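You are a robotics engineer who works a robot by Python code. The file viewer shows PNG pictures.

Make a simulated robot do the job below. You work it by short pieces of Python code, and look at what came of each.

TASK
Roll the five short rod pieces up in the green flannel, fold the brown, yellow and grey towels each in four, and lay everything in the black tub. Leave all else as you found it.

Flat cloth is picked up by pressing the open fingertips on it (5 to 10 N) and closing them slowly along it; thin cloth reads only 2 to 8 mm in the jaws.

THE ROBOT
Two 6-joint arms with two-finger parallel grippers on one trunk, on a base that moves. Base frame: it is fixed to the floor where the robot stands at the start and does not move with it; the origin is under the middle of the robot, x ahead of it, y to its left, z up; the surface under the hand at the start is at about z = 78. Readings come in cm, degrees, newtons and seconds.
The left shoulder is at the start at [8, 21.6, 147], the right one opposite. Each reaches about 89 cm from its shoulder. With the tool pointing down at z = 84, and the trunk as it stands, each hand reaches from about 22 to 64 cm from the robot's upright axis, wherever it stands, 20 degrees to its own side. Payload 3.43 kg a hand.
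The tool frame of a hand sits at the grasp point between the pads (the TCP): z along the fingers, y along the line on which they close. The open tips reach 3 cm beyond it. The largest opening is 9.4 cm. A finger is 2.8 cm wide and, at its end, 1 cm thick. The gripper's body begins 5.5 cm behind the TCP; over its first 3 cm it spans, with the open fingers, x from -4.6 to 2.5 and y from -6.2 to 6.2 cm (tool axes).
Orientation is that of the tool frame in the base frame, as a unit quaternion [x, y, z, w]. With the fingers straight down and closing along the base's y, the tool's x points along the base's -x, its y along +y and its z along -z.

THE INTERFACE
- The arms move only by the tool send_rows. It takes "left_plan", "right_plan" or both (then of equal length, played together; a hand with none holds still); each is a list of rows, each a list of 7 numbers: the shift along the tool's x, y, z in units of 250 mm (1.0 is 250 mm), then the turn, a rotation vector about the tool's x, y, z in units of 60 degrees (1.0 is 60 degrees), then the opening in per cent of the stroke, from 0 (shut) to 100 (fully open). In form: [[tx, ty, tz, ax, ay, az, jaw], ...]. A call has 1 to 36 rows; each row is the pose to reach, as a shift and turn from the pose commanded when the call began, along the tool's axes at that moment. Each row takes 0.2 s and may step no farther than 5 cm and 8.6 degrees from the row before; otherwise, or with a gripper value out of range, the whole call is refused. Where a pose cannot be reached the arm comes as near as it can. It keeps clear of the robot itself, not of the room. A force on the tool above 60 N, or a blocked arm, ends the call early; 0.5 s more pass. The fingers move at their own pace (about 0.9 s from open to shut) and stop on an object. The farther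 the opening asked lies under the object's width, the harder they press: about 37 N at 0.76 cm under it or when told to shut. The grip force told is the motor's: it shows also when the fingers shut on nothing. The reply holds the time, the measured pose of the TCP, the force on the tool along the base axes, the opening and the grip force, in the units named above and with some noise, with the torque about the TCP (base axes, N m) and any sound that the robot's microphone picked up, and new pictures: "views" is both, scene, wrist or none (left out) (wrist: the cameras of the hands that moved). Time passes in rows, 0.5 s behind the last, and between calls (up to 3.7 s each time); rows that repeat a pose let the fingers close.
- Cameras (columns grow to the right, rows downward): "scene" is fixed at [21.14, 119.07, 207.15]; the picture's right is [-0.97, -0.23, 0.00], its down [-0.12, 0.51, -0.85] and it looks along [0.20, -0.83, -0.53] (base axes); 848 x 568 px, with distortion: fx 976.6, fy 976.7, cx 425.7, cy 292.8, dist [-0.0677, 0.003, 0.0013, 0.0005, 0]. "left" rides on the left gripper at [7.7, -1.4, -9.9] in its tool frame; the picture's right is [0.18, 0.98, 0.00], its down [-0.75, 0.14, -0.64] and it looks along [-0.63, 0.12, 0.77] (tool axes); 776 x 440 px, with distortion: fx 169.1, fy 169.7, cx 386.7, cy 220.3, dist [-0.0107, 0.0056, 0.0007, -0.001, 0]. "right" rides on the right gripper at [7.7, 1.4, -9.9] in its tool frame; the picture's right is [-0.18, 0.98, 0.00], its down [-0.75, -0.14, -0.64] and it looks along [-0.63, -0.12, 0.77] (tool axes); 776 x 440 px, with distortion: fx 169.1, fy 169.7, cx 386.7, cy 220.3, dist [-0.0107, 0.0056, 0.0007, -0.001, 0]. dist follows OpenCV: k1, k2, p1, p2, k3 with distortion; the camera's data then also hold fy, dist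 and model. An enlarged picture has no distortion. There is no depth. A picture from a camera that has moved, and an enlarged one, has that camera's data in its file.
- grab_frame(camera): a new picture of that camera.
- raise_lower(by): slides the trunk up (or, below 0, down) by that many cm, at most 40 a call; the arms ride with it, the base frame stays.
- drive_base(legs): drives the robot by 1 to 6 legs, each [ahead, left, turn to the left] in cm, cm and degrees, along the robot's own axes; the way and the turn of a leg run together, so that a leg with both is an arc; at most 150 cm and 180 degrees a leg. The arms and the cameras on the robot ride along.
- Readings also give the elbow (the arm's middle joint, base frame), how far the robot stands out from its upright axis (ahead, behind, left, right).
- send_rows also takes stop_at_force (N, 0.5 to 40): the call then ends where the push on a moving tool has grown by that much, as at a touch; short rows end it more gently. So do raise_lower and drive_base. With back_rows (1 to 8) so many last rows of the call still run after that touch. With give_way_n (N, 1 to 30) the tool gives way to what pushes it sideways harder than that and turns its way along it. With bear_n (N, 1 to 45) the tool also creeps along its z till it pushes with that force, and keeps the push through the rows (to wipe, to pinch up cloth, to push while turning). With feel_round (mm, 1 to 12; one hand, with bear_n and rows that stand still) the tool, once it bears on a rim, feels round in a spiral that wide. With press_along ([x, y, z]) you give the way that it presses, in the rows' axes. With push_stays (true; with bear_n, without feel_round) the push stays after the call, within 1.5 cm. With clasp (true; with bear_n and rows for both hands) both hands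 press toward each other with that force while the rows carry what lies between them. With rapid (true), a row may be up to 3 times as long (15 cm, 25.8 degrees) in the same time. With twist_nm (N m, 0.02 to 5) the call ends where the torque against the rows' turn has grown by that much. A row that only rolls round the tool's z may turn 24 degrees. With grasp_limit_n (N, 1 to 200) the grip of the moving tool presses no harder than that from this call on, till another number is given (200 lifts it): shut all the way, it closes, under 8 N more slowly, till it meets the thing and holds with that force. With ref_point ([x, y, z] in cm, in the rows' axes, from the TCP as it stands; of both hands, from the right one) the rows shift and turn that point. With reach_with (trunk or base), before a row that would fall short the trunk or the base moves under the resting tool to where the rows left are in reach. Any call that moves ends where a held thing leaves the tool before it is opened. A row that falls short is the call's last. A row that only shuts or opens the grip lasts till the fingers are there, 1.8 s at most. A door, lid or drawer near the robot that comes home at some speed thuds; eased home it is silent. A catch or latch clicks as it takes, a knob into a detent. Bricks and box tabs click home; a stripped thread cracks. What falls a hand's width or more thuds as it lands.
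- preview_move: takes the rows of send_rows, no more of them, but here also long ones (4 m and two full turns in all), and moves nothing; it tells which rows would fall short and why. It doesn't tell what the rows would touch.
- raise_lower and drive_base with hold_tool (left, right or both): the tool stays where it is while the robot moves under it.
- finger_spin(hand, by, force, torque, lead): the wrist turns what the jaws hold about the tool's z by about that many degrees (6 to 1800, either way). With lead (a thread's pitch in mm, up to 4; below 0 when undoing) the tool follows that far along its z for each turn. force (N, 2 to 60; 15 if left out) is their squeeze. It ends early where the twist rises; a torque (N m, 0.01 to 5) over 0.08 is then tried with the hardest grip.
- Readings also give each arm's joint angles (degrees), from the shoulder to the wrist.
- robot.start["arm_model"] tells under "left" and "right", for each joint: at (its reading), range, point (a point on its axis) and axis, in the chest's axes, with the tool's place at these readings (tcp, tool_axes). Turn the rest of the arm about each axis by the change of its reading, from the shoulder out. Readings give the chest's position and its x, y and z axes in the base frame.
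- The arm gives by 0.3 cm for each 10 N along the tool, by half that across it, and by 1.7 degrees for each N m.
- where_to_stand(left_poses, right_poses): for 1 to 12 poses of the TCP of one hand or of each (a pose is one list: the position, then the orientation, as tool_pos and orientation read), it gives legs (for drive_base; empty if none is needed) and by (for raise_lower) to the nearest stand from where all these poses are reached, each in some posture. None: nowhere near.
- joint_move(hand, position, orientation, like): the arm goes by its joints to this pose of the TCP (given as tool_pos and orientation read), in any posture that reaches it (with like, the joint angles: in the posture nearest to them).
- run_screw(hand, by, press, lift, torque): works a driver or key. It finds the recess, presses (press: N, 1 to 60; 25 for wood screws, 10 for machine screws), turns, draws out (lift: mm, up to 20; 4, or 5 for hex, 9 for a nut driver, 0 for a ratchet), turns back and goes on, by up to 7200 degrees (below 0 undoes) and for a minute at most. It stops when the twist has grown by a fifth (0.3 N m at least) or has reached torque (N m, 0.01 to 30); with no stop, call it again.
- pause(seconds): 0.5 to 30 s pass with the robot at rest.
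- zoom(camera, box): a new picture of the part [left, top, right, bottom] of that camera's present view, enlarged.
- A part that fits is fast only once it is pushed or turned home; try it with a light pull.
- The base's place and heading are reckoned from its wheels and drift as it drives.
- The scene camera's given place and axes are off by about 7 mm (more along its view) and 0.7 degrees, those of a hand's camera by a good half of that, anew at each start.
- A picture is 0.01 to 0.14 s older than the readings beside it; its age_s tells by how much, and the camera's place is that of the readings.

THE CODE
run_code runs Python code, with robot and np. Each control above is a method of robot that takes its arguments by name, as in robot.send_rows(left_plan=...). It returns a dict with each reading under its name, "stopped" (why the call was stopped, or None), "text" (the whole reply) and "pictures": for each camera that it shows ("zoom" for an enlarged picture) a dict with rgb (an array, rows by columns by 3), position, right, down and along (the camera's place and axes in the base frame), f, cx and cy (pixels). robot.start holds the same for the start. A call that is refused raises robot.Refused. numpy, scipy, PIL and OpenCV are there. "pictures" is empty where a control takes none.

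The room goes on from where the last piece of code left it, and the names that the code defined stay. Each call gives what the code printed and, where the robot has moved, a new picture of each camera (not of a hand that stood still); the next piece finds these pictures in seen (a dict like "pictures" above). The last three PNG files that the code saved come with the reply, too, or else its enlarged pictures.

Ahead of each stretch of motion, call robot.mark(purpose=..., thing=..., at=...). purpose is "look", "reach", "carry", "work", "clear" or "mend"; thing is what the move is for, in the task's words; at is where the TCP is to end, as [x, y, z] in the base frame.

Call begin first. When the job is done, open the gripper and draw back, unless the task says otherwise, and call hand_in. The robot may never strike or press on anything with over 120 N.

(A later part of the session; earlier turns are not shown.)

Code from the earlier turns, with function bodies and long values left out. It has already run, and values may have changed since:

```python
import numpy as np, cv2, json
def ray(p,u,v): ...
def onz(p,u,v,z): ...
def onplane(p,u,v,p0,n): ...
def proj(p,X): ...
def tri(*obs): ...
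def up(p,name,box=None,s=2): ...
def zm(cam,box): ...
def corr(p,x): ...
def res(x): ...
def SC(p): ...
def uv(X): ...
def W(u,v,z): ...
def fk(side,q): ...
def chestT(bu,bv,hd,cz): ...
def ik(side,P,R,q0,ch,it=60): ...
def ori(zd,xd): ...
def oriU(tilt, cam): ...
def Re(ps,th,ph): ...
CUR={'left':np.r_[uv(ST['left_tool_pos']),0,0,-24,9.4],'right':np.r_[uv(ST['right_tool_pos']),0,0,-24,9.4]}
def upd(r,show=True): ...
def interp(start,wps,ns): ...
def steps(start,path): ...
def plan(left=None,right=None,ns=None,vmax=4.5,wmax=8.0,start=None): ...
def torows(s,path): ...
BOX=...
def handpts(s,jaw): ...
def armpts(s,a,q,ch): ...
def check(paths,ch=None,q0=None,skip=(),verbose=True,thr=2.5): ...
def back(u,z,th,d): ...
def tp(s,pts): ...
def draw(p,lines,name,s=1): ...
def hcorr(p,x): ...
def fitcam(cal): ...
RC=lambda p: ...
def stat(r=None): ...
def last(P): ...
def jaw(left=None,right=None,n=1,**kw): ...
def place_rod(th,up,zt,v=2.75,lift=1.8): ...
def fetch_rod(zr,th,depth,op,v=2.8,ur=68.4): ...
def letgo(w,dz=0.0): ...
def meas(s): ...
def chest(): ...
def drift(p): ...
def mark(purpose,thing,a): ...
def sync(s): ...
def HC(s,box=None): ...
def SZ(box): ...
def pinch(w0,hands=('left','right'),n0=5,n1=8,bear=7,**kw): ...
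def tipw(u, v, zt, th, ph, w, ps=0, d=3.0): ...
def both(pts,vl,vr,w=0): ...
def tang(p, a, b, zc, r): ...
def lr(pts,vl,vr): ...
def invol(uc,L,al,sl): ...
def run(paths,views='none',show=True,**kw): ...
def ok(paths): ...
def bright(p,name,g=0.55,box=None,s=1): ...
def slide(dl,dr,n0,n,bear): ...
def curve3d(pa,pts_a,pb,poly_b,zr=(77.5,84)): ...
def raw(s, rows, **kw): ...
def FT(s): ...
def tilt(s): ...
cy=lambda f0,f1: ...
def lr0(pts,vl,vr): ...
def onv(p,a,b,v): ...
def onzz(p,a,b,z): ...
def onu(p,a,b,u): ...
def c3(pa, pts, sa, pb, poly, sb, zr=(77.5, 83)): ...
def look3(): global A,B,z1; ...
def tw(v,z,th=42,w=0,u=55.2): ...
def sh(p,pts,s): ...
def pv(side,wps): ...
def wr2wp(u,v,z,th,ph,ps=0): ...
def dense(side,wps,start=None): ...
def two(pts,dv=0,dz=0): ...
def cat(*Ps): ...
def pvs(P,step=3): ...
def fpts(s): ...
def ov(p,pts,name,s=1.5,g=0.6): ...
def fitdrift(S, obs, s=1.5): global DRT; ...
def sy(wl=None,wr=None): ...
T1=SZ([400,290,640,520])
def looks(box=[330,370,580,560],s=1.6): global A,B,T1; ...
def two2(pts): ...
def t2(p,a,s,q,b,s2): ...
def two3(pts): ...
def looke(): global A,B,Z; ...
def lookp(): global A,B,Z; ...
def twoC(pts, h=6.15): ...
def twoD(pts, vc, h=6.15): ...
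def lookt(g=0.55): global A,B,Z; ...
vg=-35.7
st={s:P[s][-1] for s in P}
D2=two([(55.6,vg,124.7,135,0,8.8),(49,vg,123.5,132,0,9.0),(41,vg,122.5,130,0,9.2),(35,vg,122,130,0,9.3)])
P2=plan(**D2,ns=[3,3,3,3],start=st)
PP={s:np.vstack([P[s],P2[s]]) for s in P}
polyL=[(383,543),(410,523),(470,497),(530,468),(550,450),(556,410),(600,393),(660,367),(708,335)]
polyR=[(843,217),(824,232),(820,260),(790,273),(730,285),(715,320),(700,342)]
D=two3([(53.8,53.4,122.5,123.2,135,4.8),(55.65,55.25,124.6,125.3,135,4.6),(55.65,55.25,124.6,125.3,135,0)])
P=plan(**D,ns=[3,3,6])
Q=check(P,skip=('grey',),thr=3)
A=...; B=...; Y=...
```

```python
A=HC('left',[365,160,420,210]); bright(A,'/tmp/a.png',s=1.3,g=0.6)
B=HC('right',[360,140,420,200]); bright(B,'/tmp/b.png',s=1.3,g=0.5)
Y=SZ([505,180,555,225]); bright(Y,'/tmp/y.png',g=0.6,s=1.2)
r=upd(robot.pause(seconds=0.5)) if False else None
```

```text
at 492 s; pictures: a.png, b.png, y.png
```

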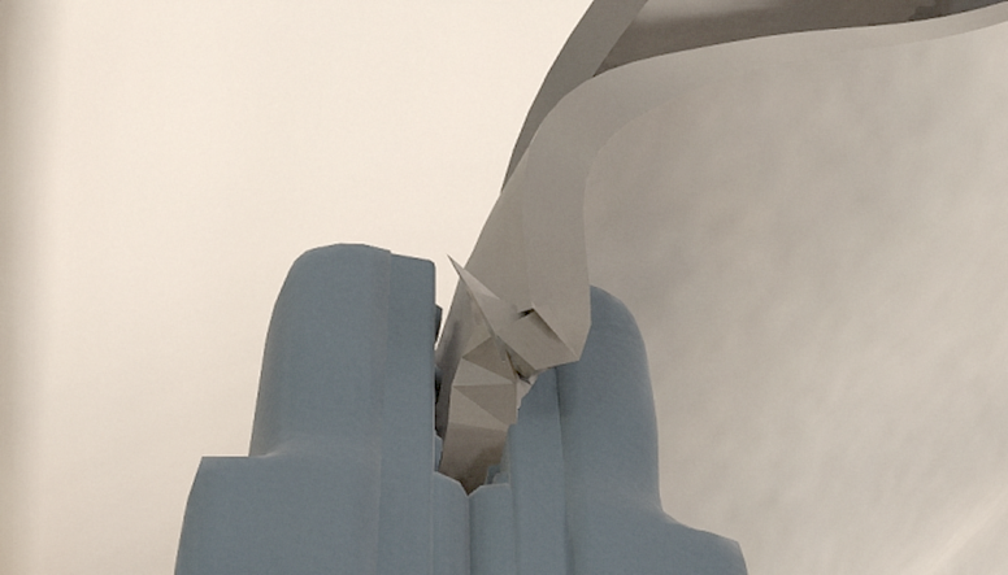

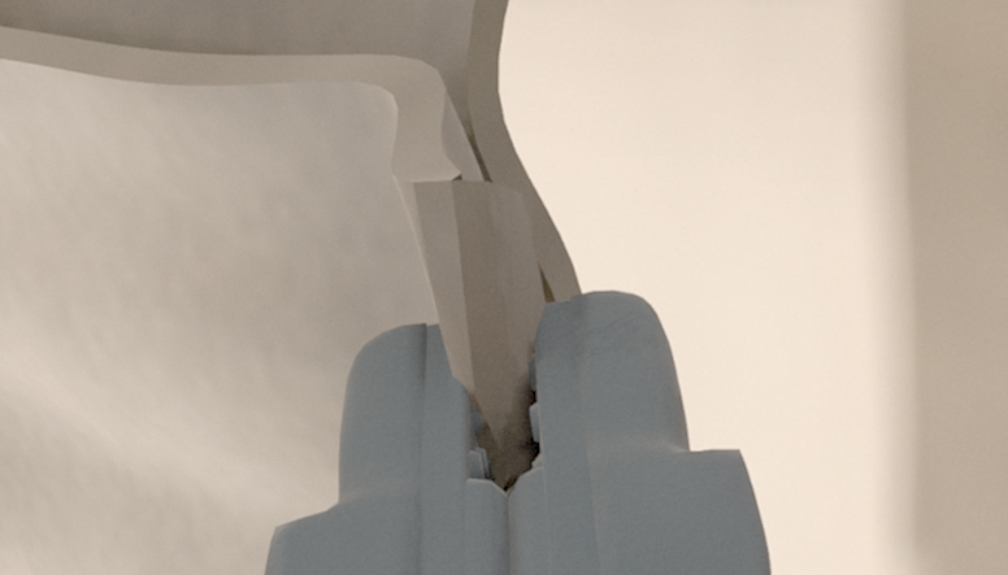

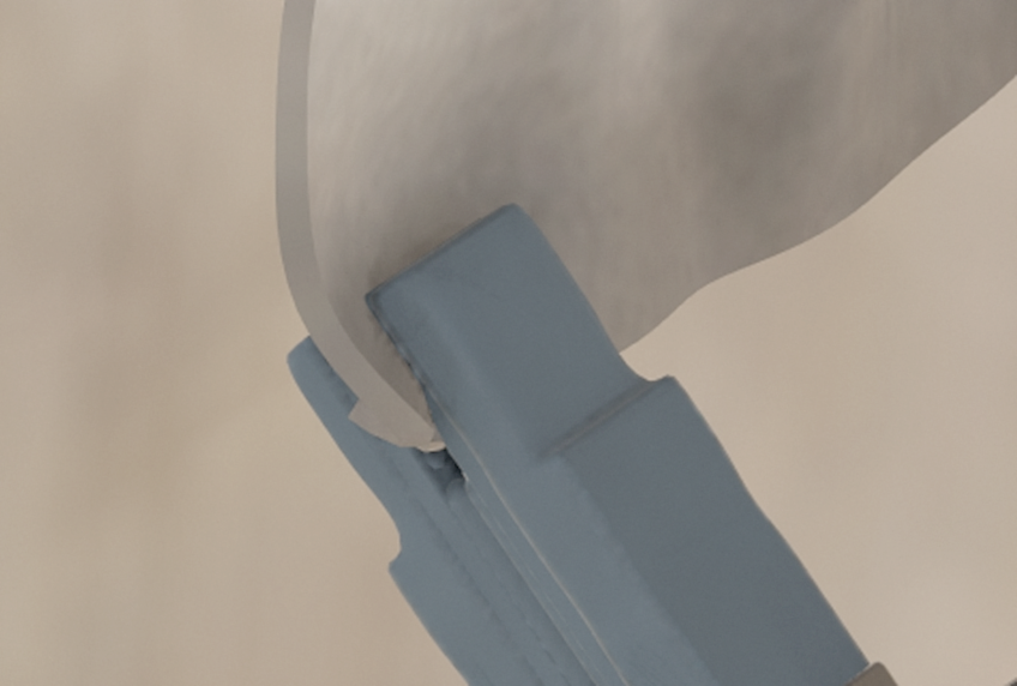

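```python
sy(0,0)
BOX.pop('grey',None)
D=two([(49,-36,123.8,132,0,9.15),(41,-35.7,122.8,130,0,9.3),(35,-35.4,122.3,130,0,9.4)])
P=plan(**D,ns=[4,4,5]); Q=check(P,thr=3)
if ok(P):
    mark('carry','grey towel',P['left'][-1])
    r=run(P)
    A=HC('left'); bright(A,'/tmp/a.png',s=1.3,g=0.7)
    B=HC('right'); bright(B,'/tmp/b.png',s=1.3,g=0.6)
    Y=SZ([480,180,760,460]); bright(Y,'/tmp/y.png',g=0.6,s=1.6)
```

```text
left 13 rows; ik err 0.01 @ 0 qmin [ -54.  -33.  111. -148.  -57.   17.] qmax [ -24.   -3.  133. -132.  -33.   45.] dq 4.0 {}
right 13 rows; ik err 0.01 @ 0 qmin [ -53.  -34.  114. -150.  -56.   18.] qmax [ -21.   -4.  133. -132.  -31.   49.] dq 4.0 {}
 arm gap 9.0 @ 0
t 495.3 stopped: None 
  l [ 32.63 -26.08 120.37   0.02 130.2   90.07] w 0.34 gf 37.4 F [-2.4  2.2  0.4] q [ -54.  -33.  132. -132.  -57.   17.]
  r [ 32.63 -44.85 120.39   0.46 130.07 -90.31] w 0.42 gf 36.9 F [ 4.2 -2.1  3.1] q [ -53.  -34.  133. -133.  -56.   19.]
at 496 s; pictures: scene, right, left, a.png, b.png, y.png
```

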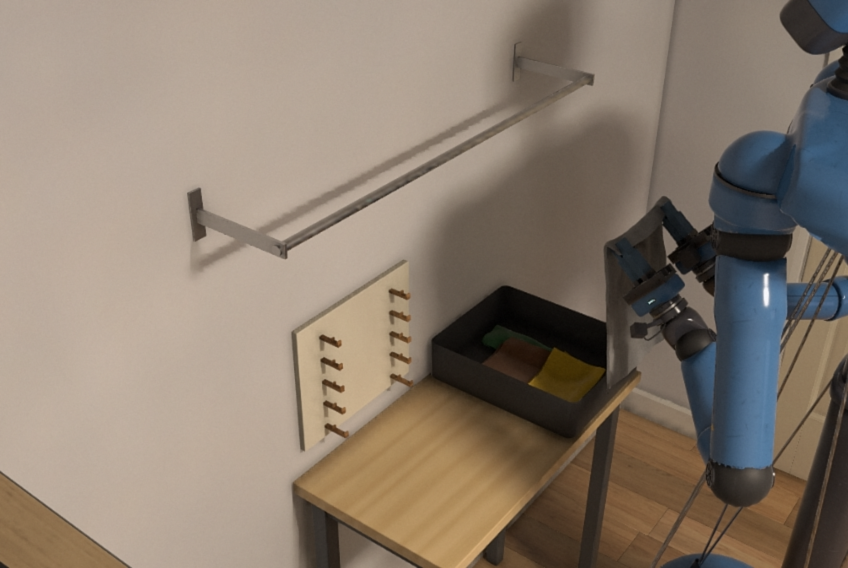

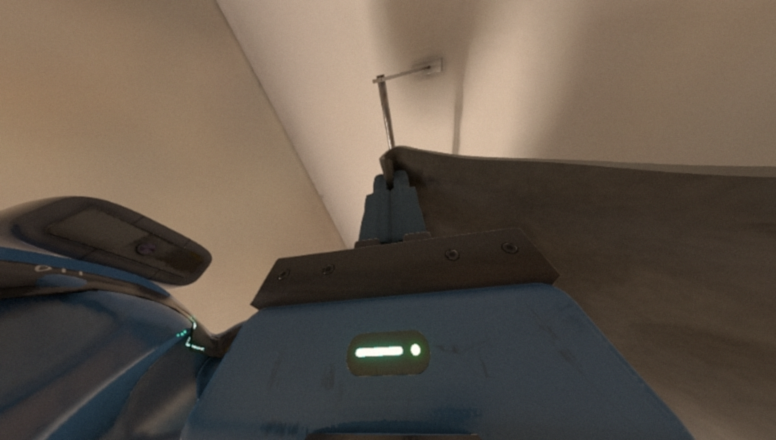

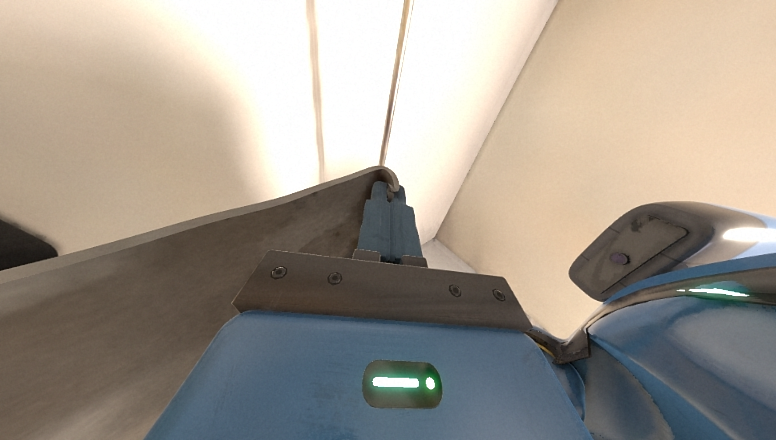

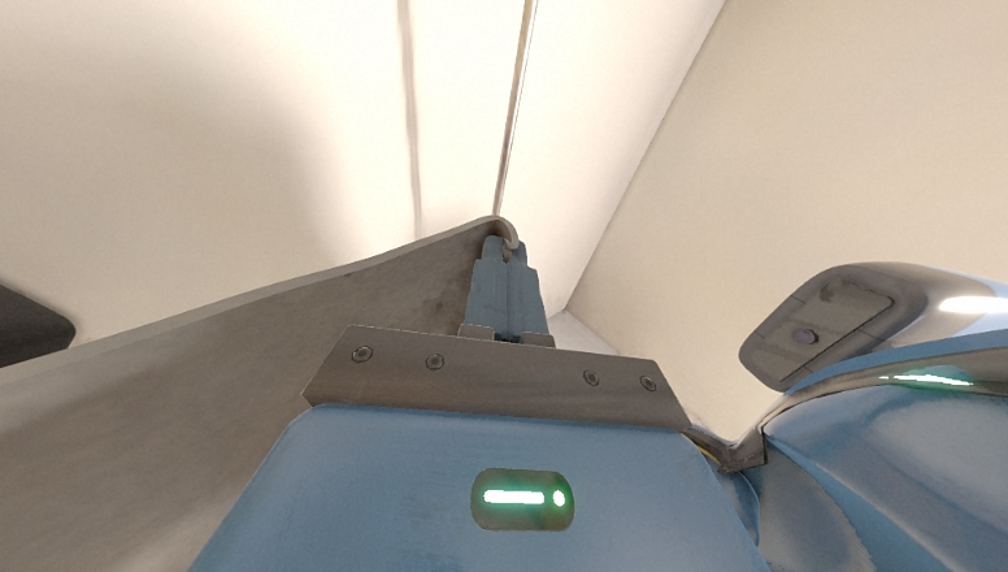

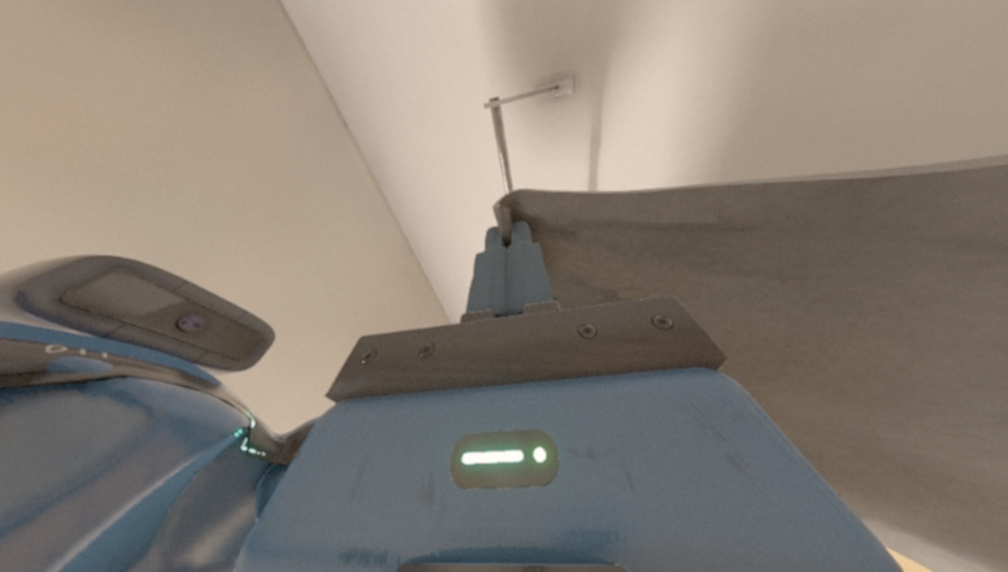

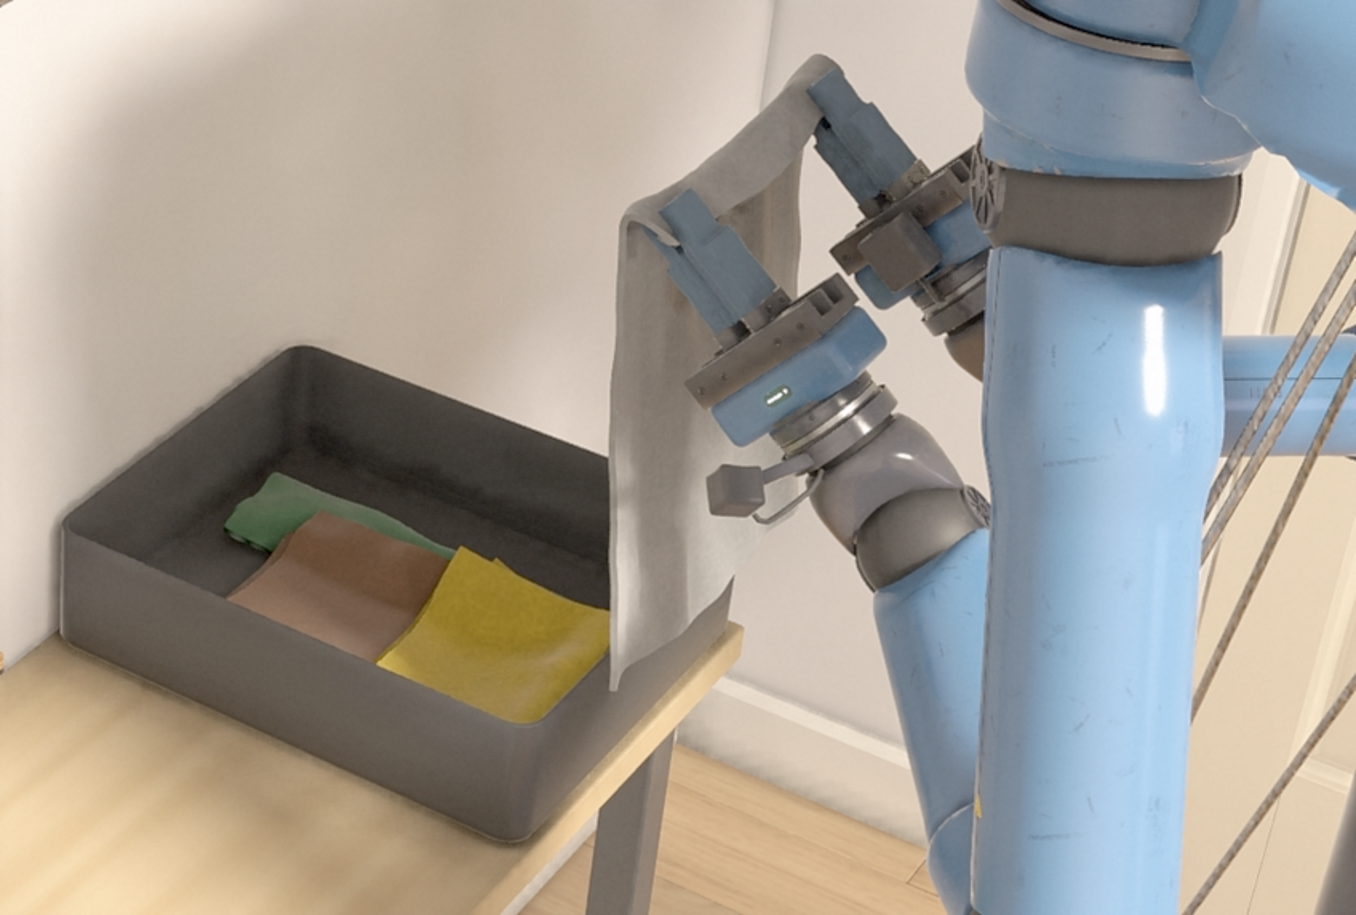

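```python
c,Rc=chest(); print(uv(c))
d=W(0,-5.0,0)-np.r_[c[:2],0]; leg=[float(d@Rc[:,0]),float(d@Rc[:,1])/1.01,0.0]; print(leg)
mark('carry','grey towel',CUR['left'][:3]+np.array([0,30.3,0]))
r=upd(robot.drive_base(legs=[leg]))
print(uv(chest()[0]),uv(chest()[1][:,0]))
S=SZ([480,230,640,380]); ov(S,np.vstack([fpts('left'),fpts('right')]),'/tmp/s.png')
Y=SZ([420,240,700,520]); bright(Y,'/tmp/y.png',g=0.6,s=1.6)
```

```text
[  0.07 -35.25 138.04]
[-0.15207765262919323, 29.952807902862816, 0.0]
t 499.4 stopped: None 
  l [ 32.63   3.28 120.36   0.02 130.2   90.06] w 0.34 gf 36.3 F [-2.9  2.1  0.9] q [ -54.  -33.  132. -132.  -57.   17.]
  r [ 32.59 -15.46 120.39   0.62 130.14 -90.54] w 0.42 gf 36.6 F [ 1.5 -3.9  2.4] q [ -53.  -34.  133. -133.  -56.   19.]
[  0.02  -5.83 138.04] [ 1. -0. -0.]
at 500 s; pictures: scene, right, left, s.png, y.png
```

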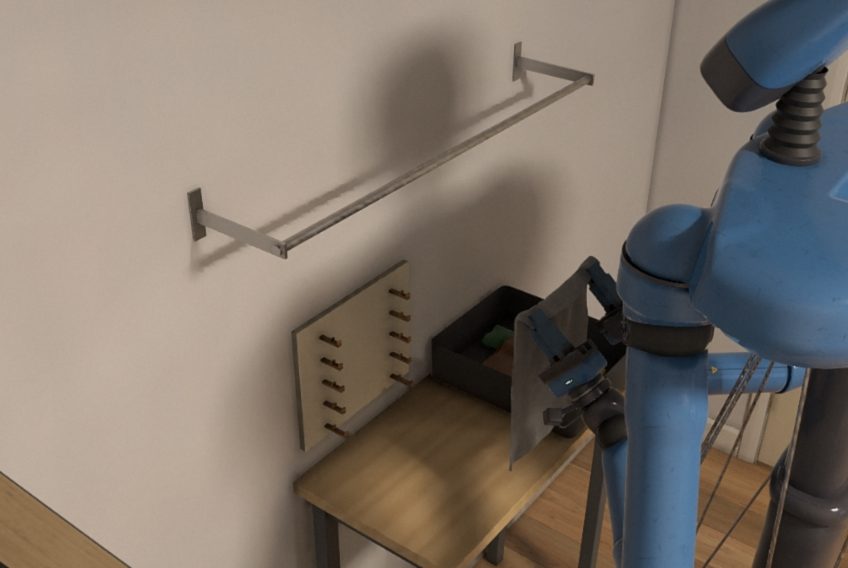

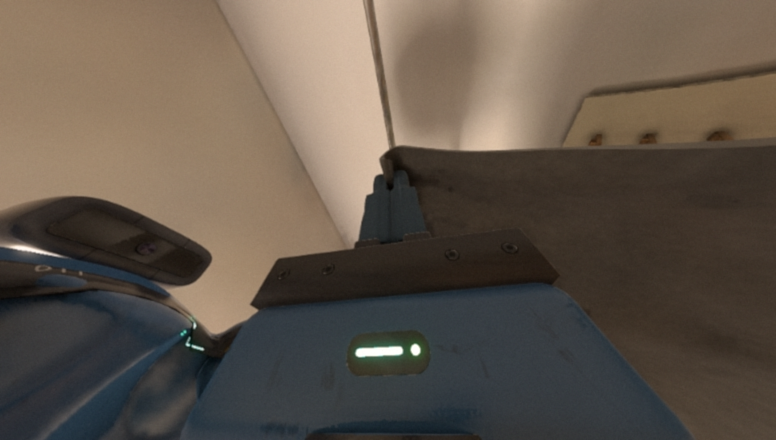

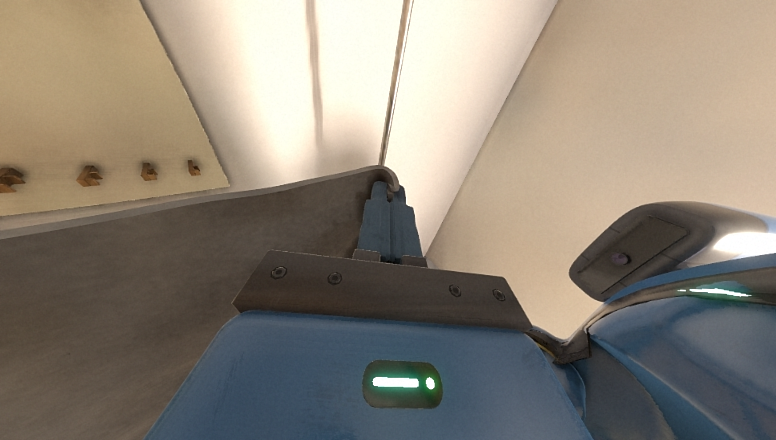

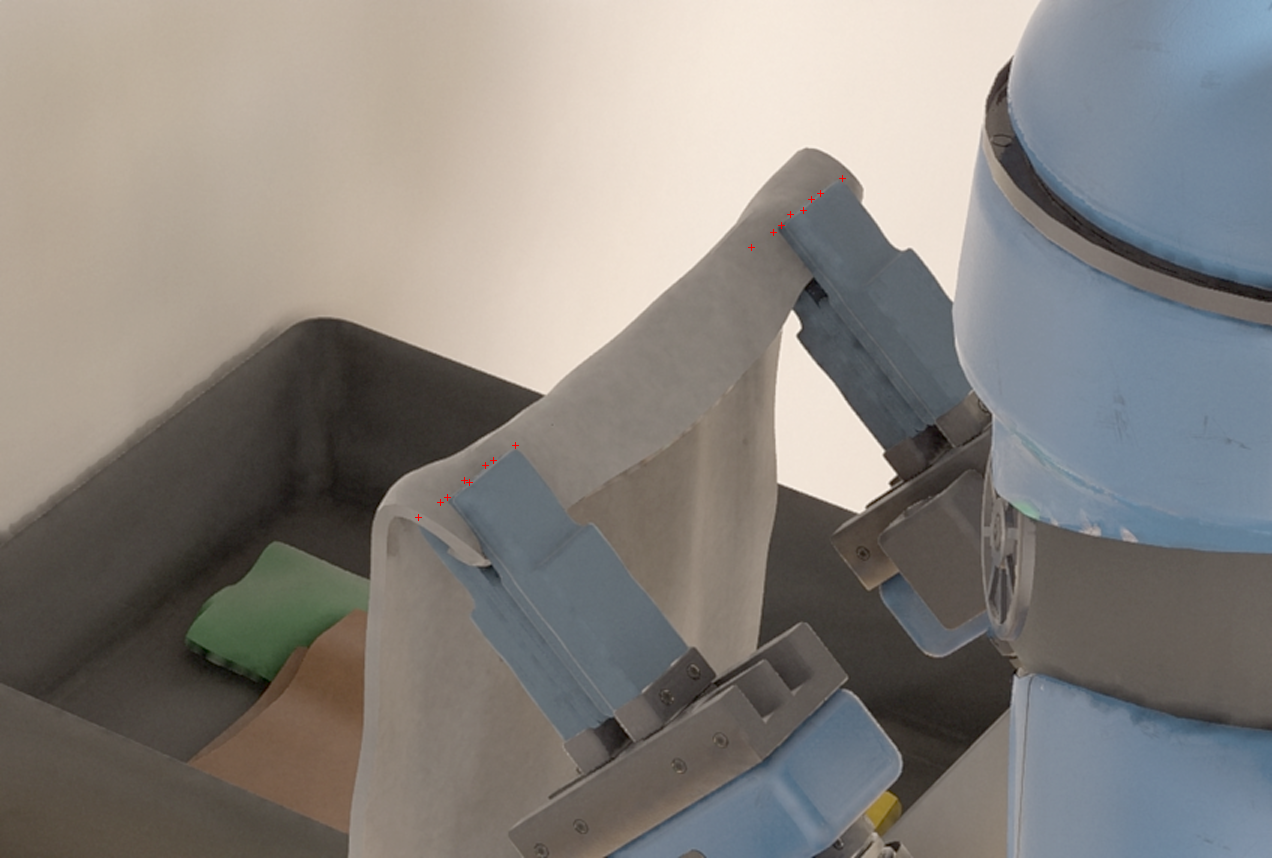

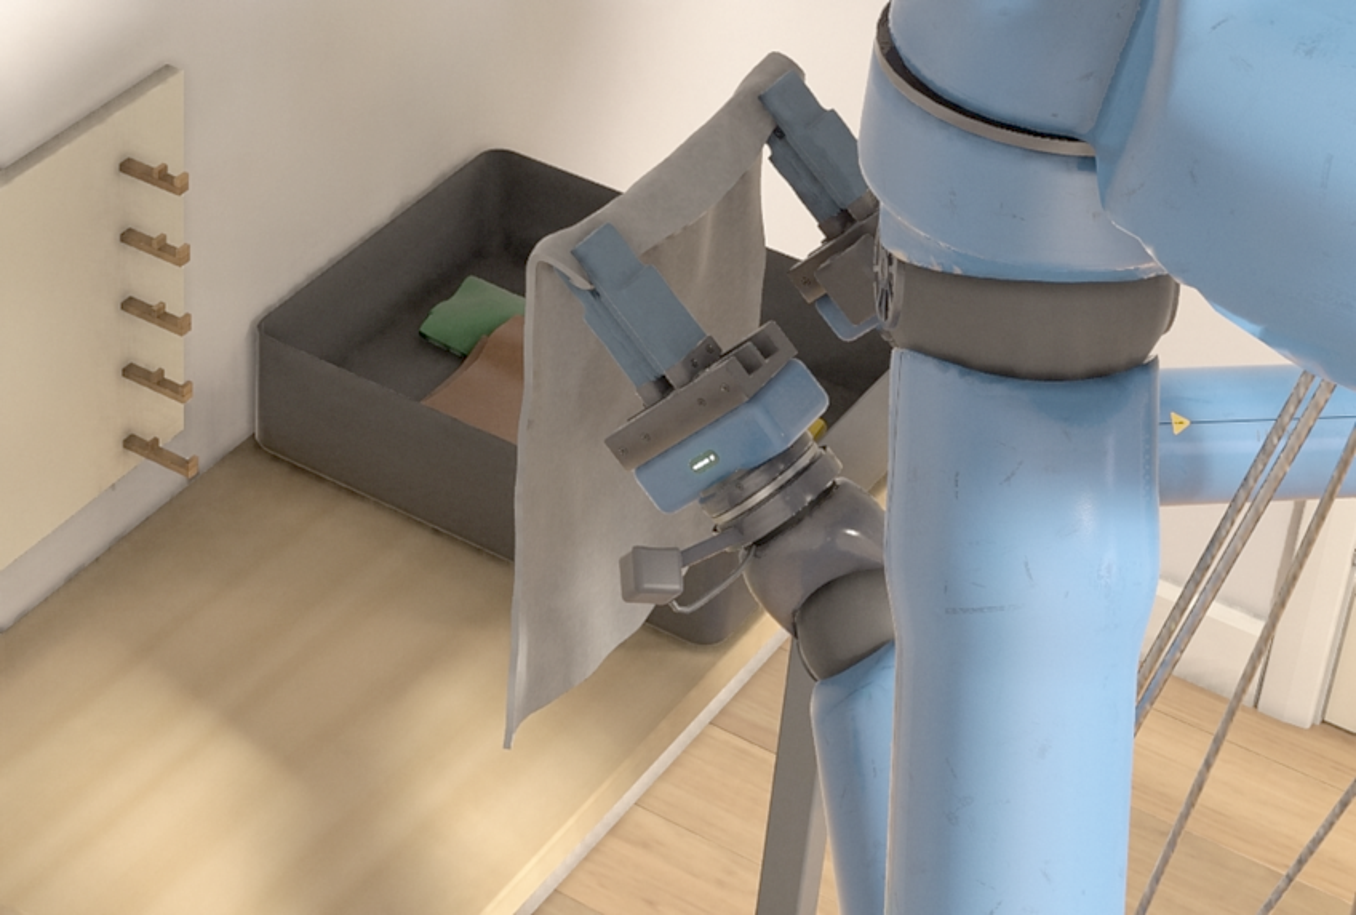

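```python
for v in (4.8,5.5,6.2): print('L',v,onv(Y,507/1.6,748/1.6,v))
sy(0,0)
v0=-0.8
D=two([(39.5,-4.0,118.5,112,0,9.5),(43.5,v0,113.3,90,0,9.6)])
P=plan(**D,ns=[6,8]); Q=check(P,thr=3)
st={s:P[s][-1] for s in P}
D2=two([(43.6,v0,110.8,87,0,9.6),(46.6,v0,109.4,82,0,9.6),(51,v0,106.0,70,0,9.6),(56.5,v0,100.7,58,0,9.6),(61,v0,96.1,48,0,9.6)])
P2=plan(**D2,ns=[3,3,3,4,4],start=st)
PP={s:np.vstack([P[s],P2[s]]) for s in P}
if ok(PP):
    mark('carry','grey towel',P['left'][-1])
    r=run(P)
    A=HC('left'); bright(A,'/tmp/a.png',s=1.3,g=0.7)
    Y=SZ([390,270,640,520]); ov(Y,np.vstack([fpts('left'),fpts('right')]),'/tmp/y.png',s=1.6)
```

```text
L 4.8 [36.01  4.8  89.79]
L 5.5 [35.61  5.5  90.52]
L 6.2 [35.2   6.2  91.25]
left 14 rows; ik err 0.01 @ 13 qmin [ -54.  -35.  133. -131.  -56.  -36.] qmax [-30. -33. 144. -60. -35.  17.] dq 8.0 {}
right 14 rows; ik err 0.01 @ 0 qmin [ -56.  -34.  133. -132.  -59.  -30.] qmax [-53. -21. 136. -73. -52.  18.] dq 6.0 {}
 arm gap 9.6 @ 0
t 504.8 stopped: None 
  l [ 40.47   8.7  113.29  -0.07  90.    90.  ] w 0.31 gf 37.2 F [-1.7  0.2  2.9] q [-30. -34. 144. -59. -35. -36.]
  r [ 40.47 -10.49 113.31  -0.14  90.4  -89.97] w 0.39 gf 36.9 F [ 1.4 -0.9  1.5] q [-55. -21. 136. -74. -59. -30.]
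at 506 s; pictures: scene, right, left, a.png, y.png
```

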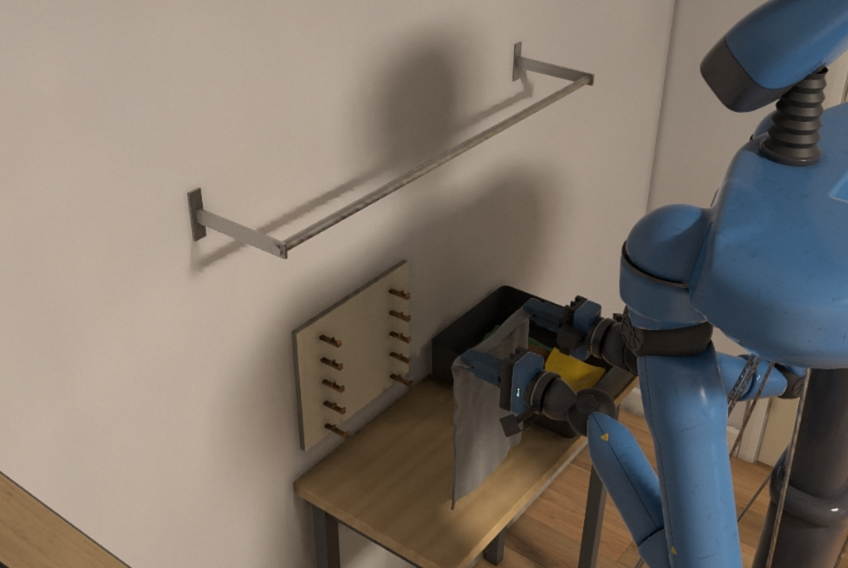

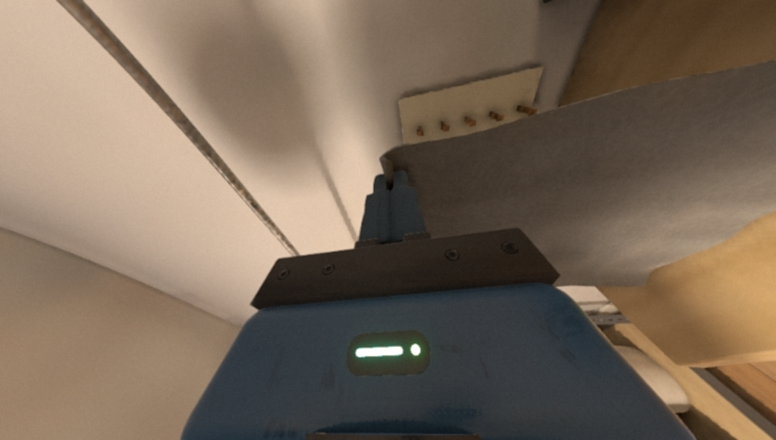

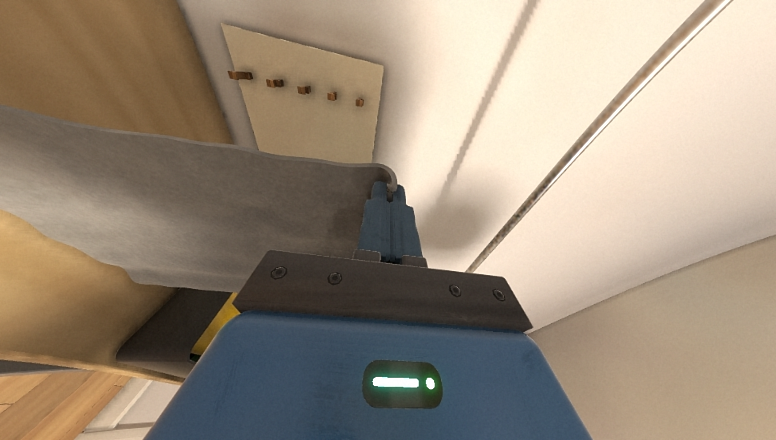

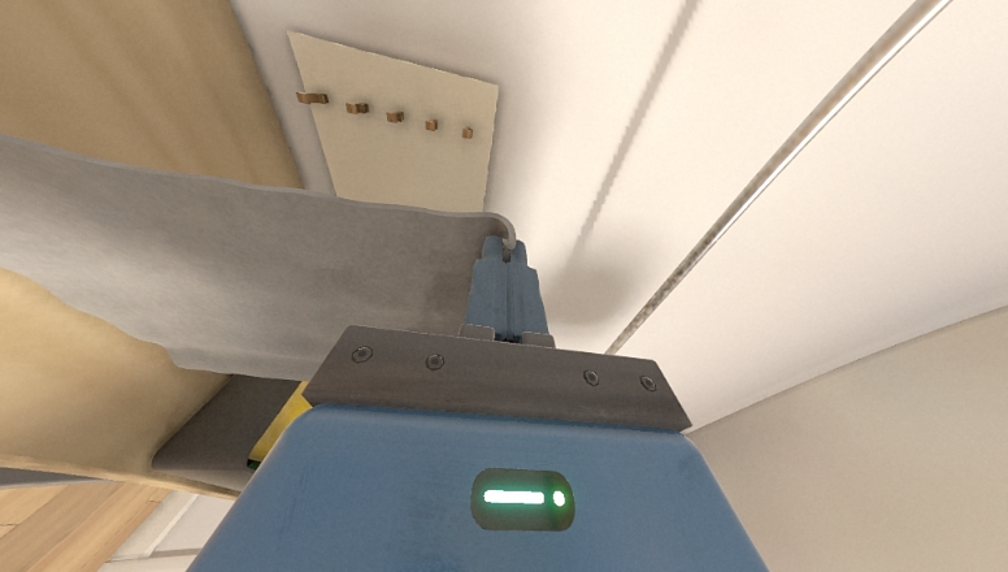

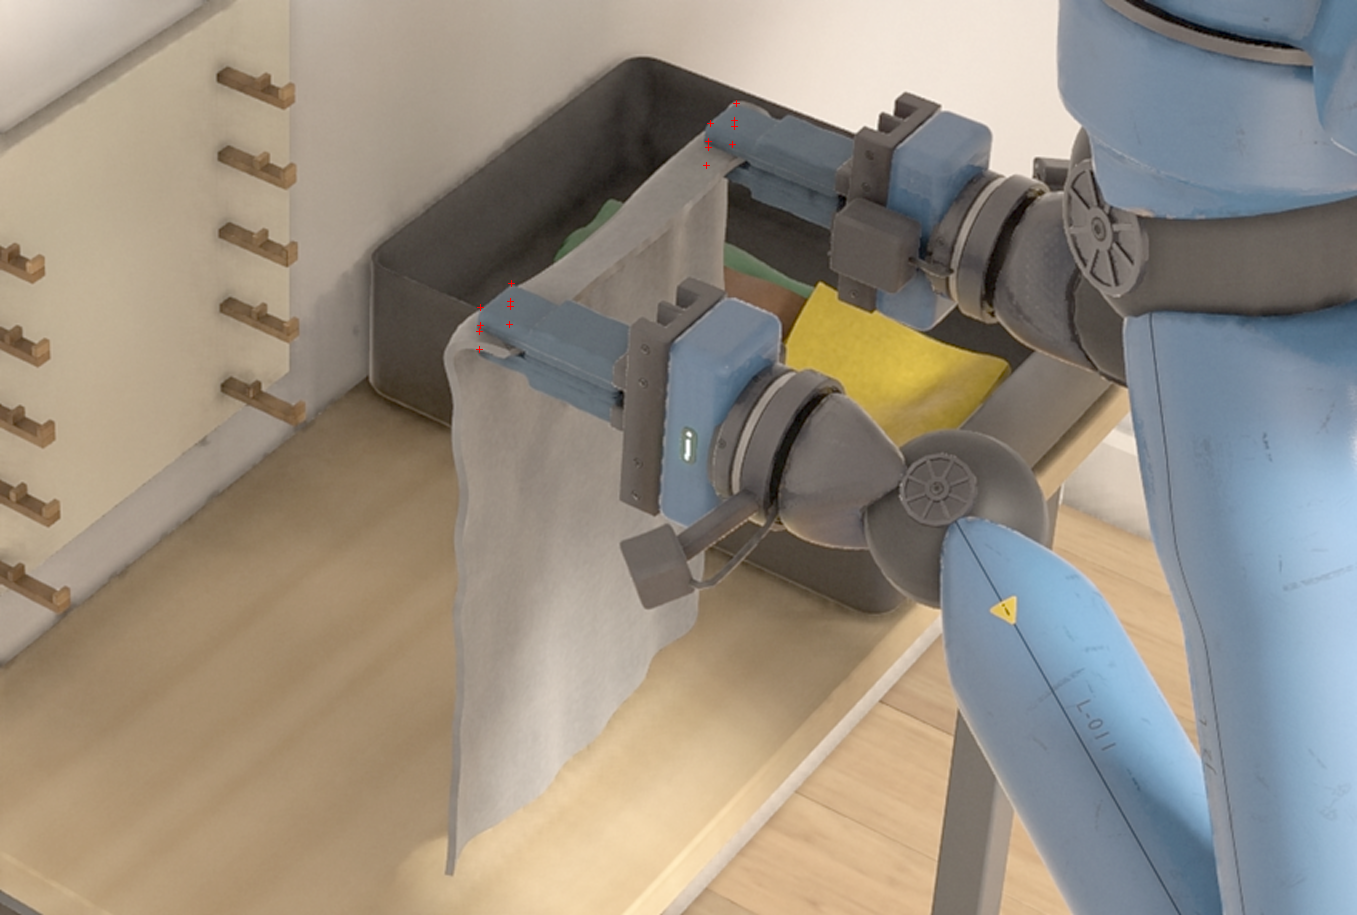

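```python
for v in (10.5,11.2): print('L',v,onv(Y,449/1.6,875/1.6,v))
print('R',t2(Y,(696,625),1.6,A,(176,366),1.3))
sy(0,0)
D2=two([(43.6,v0,111.0,87,0,9.6),(46.6,v0,109.5,82,0,9.6),(51,v0,106.1,70,0,9.6),(56.5,v0,100.8,58,0,9.6),(61,v0,96.2,48,0,9.6)])
P=plan(**D2,ns=[4,3,3,4,4]); Q=check(P,thr=3)
if ok(P):
    mark('work','grey towel',P['left'][-1])
    r=run(P)
    looks([340,340,590,540])
```

```text
L 10.5 [43.68 10.5  79.95]
L 11.2 [43.2  11.2  80.78]
R (array([ 43.01, -11.02,  81.86]), [0.08, 0.08])
left 18 rows; ik err 0.01 @ 17 qmin [-30. -35. 111. -59. -67. -79.] qmax [-11.   3. 144.  -9. -35. -36.] dq 7.0 {}
right 18 rows; ik err 0.01 @ 17 qmin [-55. -21. 105. -73. -70. -65.] qmax [-26.   8. 136. -20. -58. -30.] dq 7.0 {}
 arm gap 10.0 @ 0
t 509.9 stopped: None 
  l [58.8   8.84 98.21  0.21 48.14 90.15] w 0.31 gf 37.1 F [-1.5 -0.7  1.3] q [-11.   3. 111.  -9. -67. -79.]
  r [ 58.65 -10.32  98.04   0.46  47.64 -89.74] w 0.39 gf 36.7 F [ 1.5 -0.7  1.4] q [-26.   8. 105. -20. -70. -65.]
at 511 s; pictures: scene, right, left, a.png, b.png, t1.png
```

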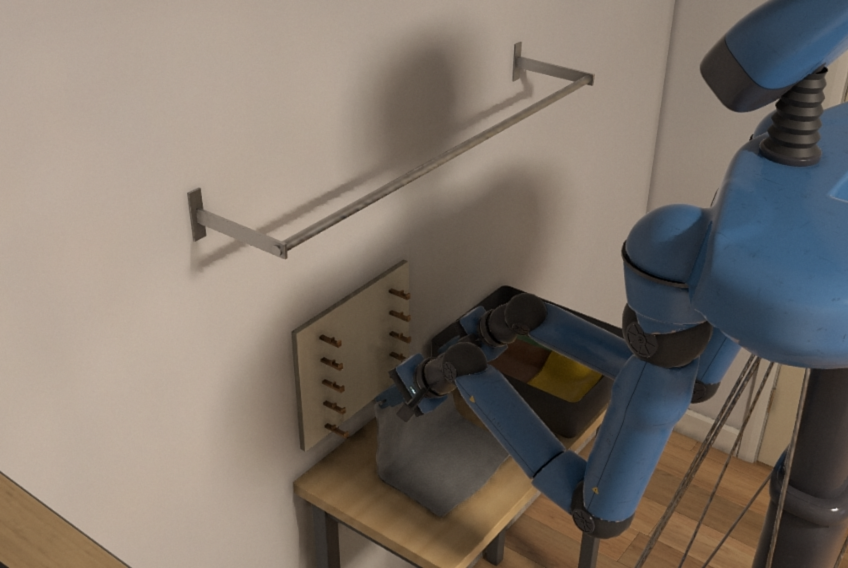

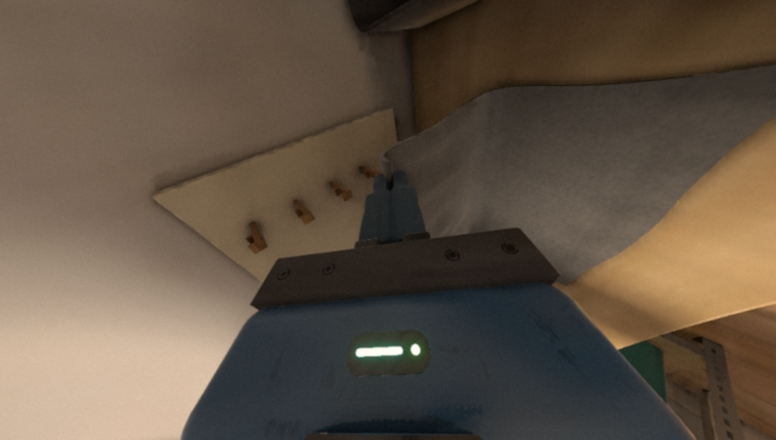

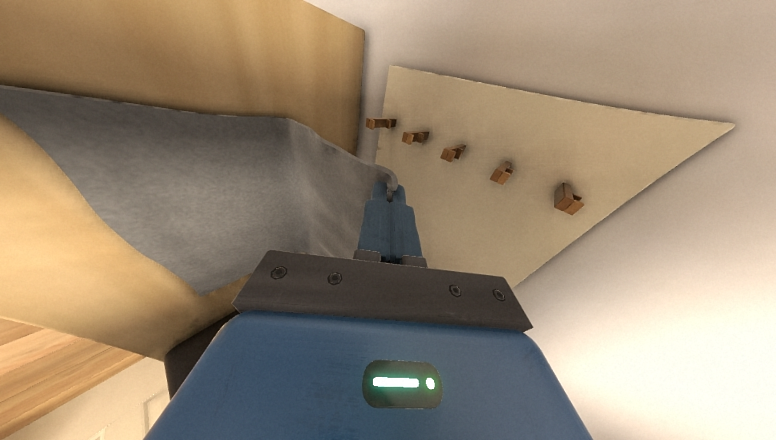

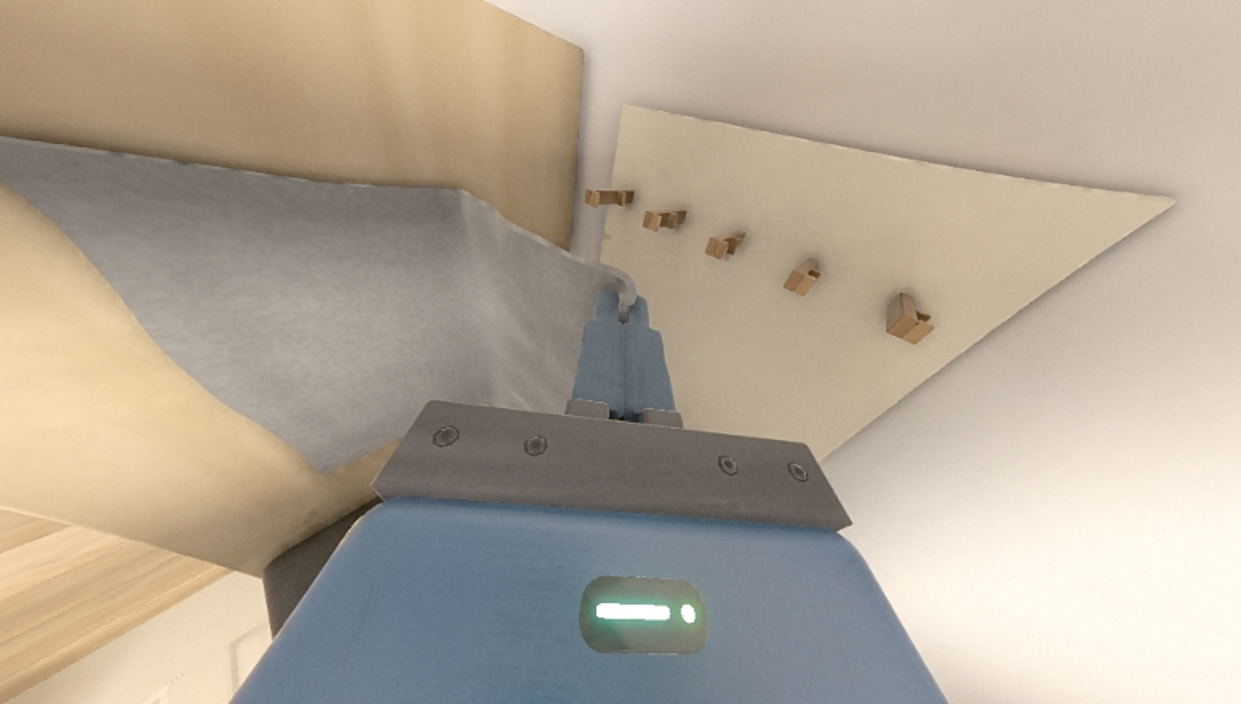

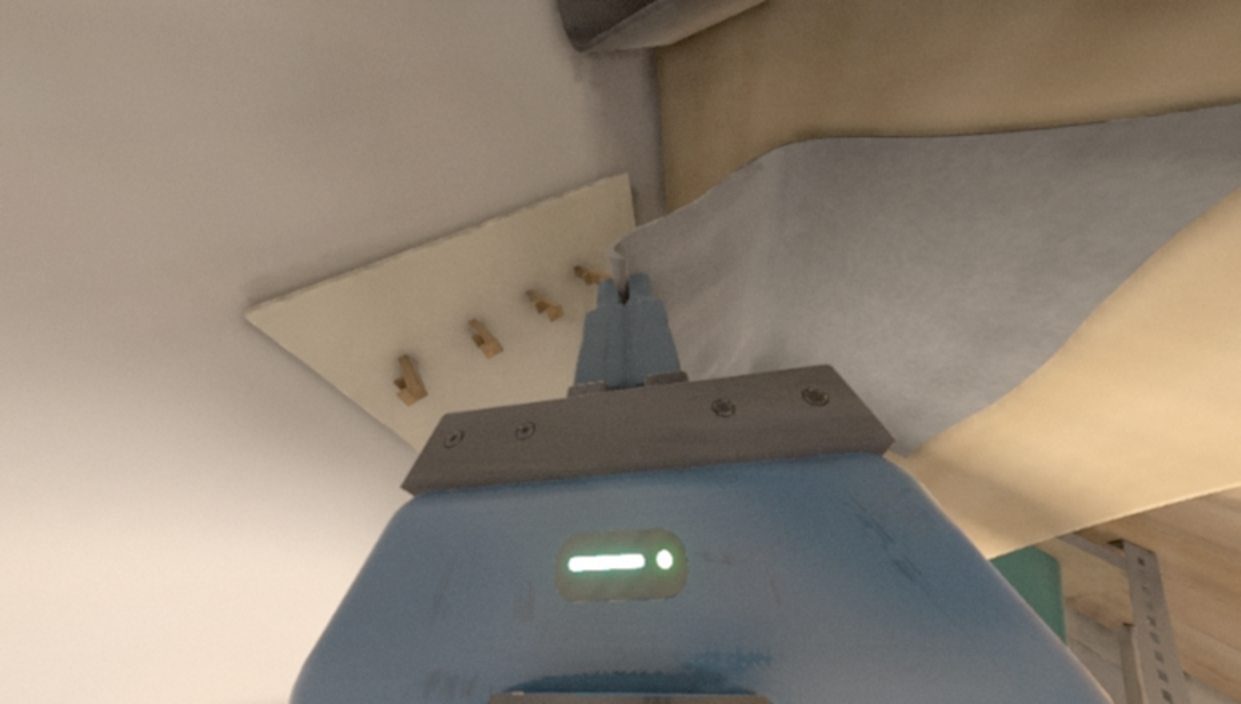

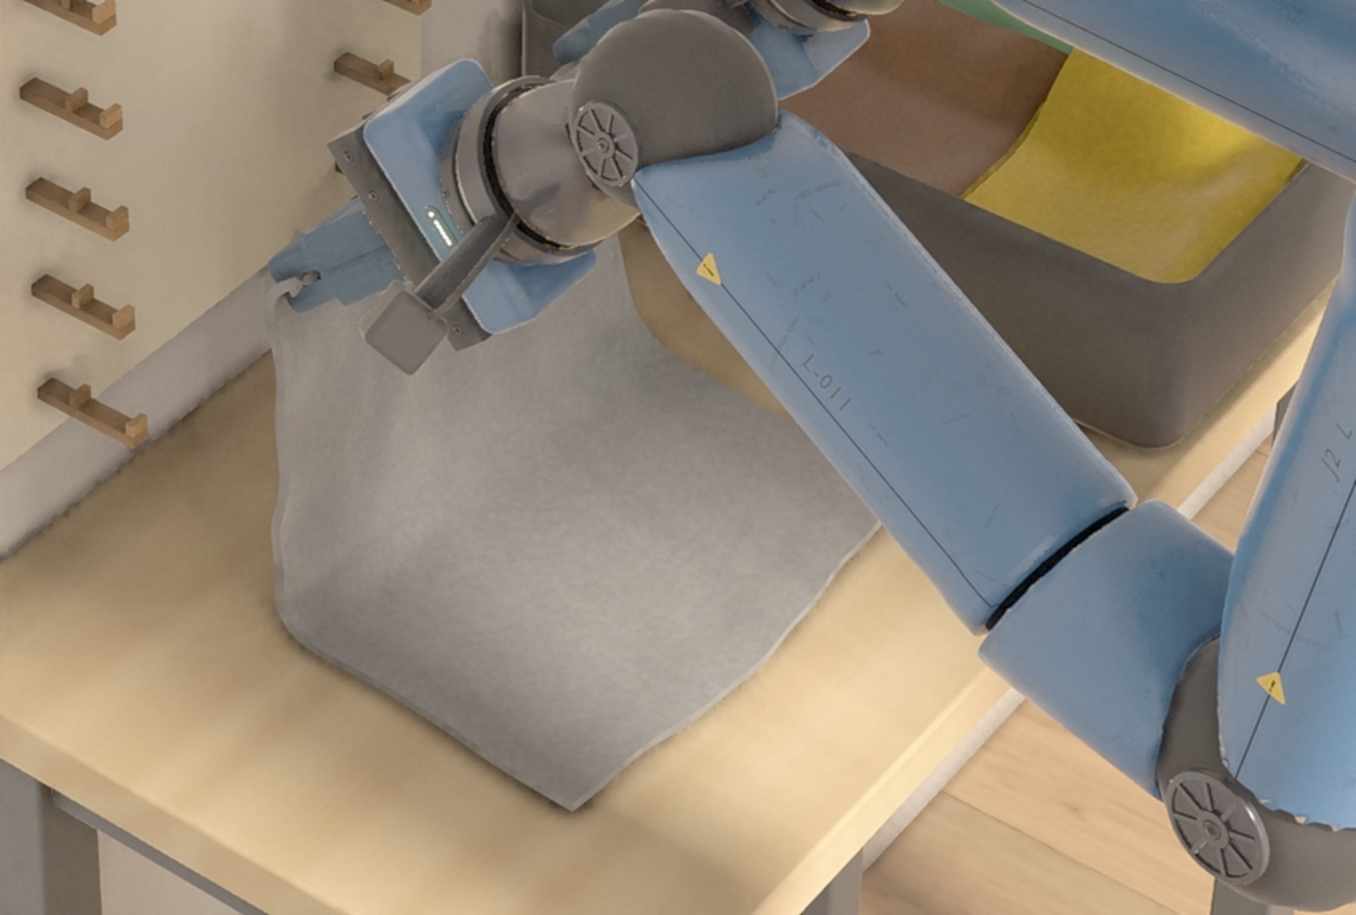

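```python
s=1.6
print('near L',onzz(T1,573/s,803/s,78.5).round(2))
print('near R',onzz(A,320/s,473/s,78.4).round(2))
print('hem T1',[onzz(T1,x/s,y/s,78.5).round(1) for x,y in [(640,748),(700,712),(770,650),(830,575),(875,522)]])
print('hem A',[onzz(A,x/s,y/s,78.4).round(1) for x,y in [(0,180),(80,250),(170,358),(240,412)]])
print('right edge B',[onzz(B,x/s,y/s,78.5).round(1) for x,y in [(1235,104),(1050,128),(900,137),(810,141)]])
print('left edge',[onzz(T1,x/s,y/s,78.5).round(1) for x,y in [(480,758),(390,692),(310,643)]])
sy(0,0)
vL,vR=8.85,-10.35
D=two3([(62.6,62.0,94.6,94.5,45,0),(60.8,60.1,92.3,92.3,45,0),(56.7,55.9,88.3,88.3,47,0),(51.8,50.9,84,84,48,0)])
P=plan(**D,ns=[4,3,4,5]); Q=check(P,thr=3)
if ok(P):
    mark('work','grey towel',P['left'][-1])
    r=run(P)
    looks([340,380,560,540])
```

```text
near L [45.1  11.74 78.5 ]
near R [ 44.27 -13.06  78.4 ]
hem T1 [array([44.8,  7.6, 78.5]), array([44. ,  4.4, 78.5]), array([43.8, -0.4, 78.5]), array([44.4, -5.8, 78.5]), array([44.7, -9.8, 78.5])]
hem A [array([44.8, 10.3, 78.4]), array([44.7,  7.8, 78.4]), array([43.7,  1.8, 78.4]), array([43.9, -3.4, 78.4])]
right edge B [array([ 46.3, -13.2,  78.5]), array([ 49.8, -13.3,  78.5]), array([ 54.9, -13.6,  78.5]), array([ 59.7, -13.9,  78.5])]
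left edge [array([49.6, 12. , 78.5]), array([54.8, 11.3, 78.5]), array([59.2, 11. , 78.5])]
left 16 rows; ik err 0.01 @ 4 qmin [-14. -13. 106. -15. -68. -80.] qmax [-10.   6. 111.  -8. -47. -70.] dq 3.0 {}
right 16 rows; ik err 0.01 @ 2 qmin [-34.  -8. 100. -31. -70. -66.] qmax [-25.  11. 104. -18. -55. -47.] dq 2.0 {'tubL': (2.4, 15, 64)}
 arm gap 10.0 @ 0
t 514.1 stopped: None 
  l [49.47  8.76 86.04  0.03 47.73 89.93] w 0.31 gf 36.9 F [-1.2 -0.2  2.6] q [-14. -13. 106. -15. -47. -70.]
  r [ 48.69 -10.33  86.04  -0.11  47.91 -89.83] w 0.39 gf 36.6 F [ 1.1 -1.3  1.9] q [-34.  -8. 101. -31. -55. -47.]
at 514 s; pictures: scene, right, left, a.png, b.png, t1.png
```

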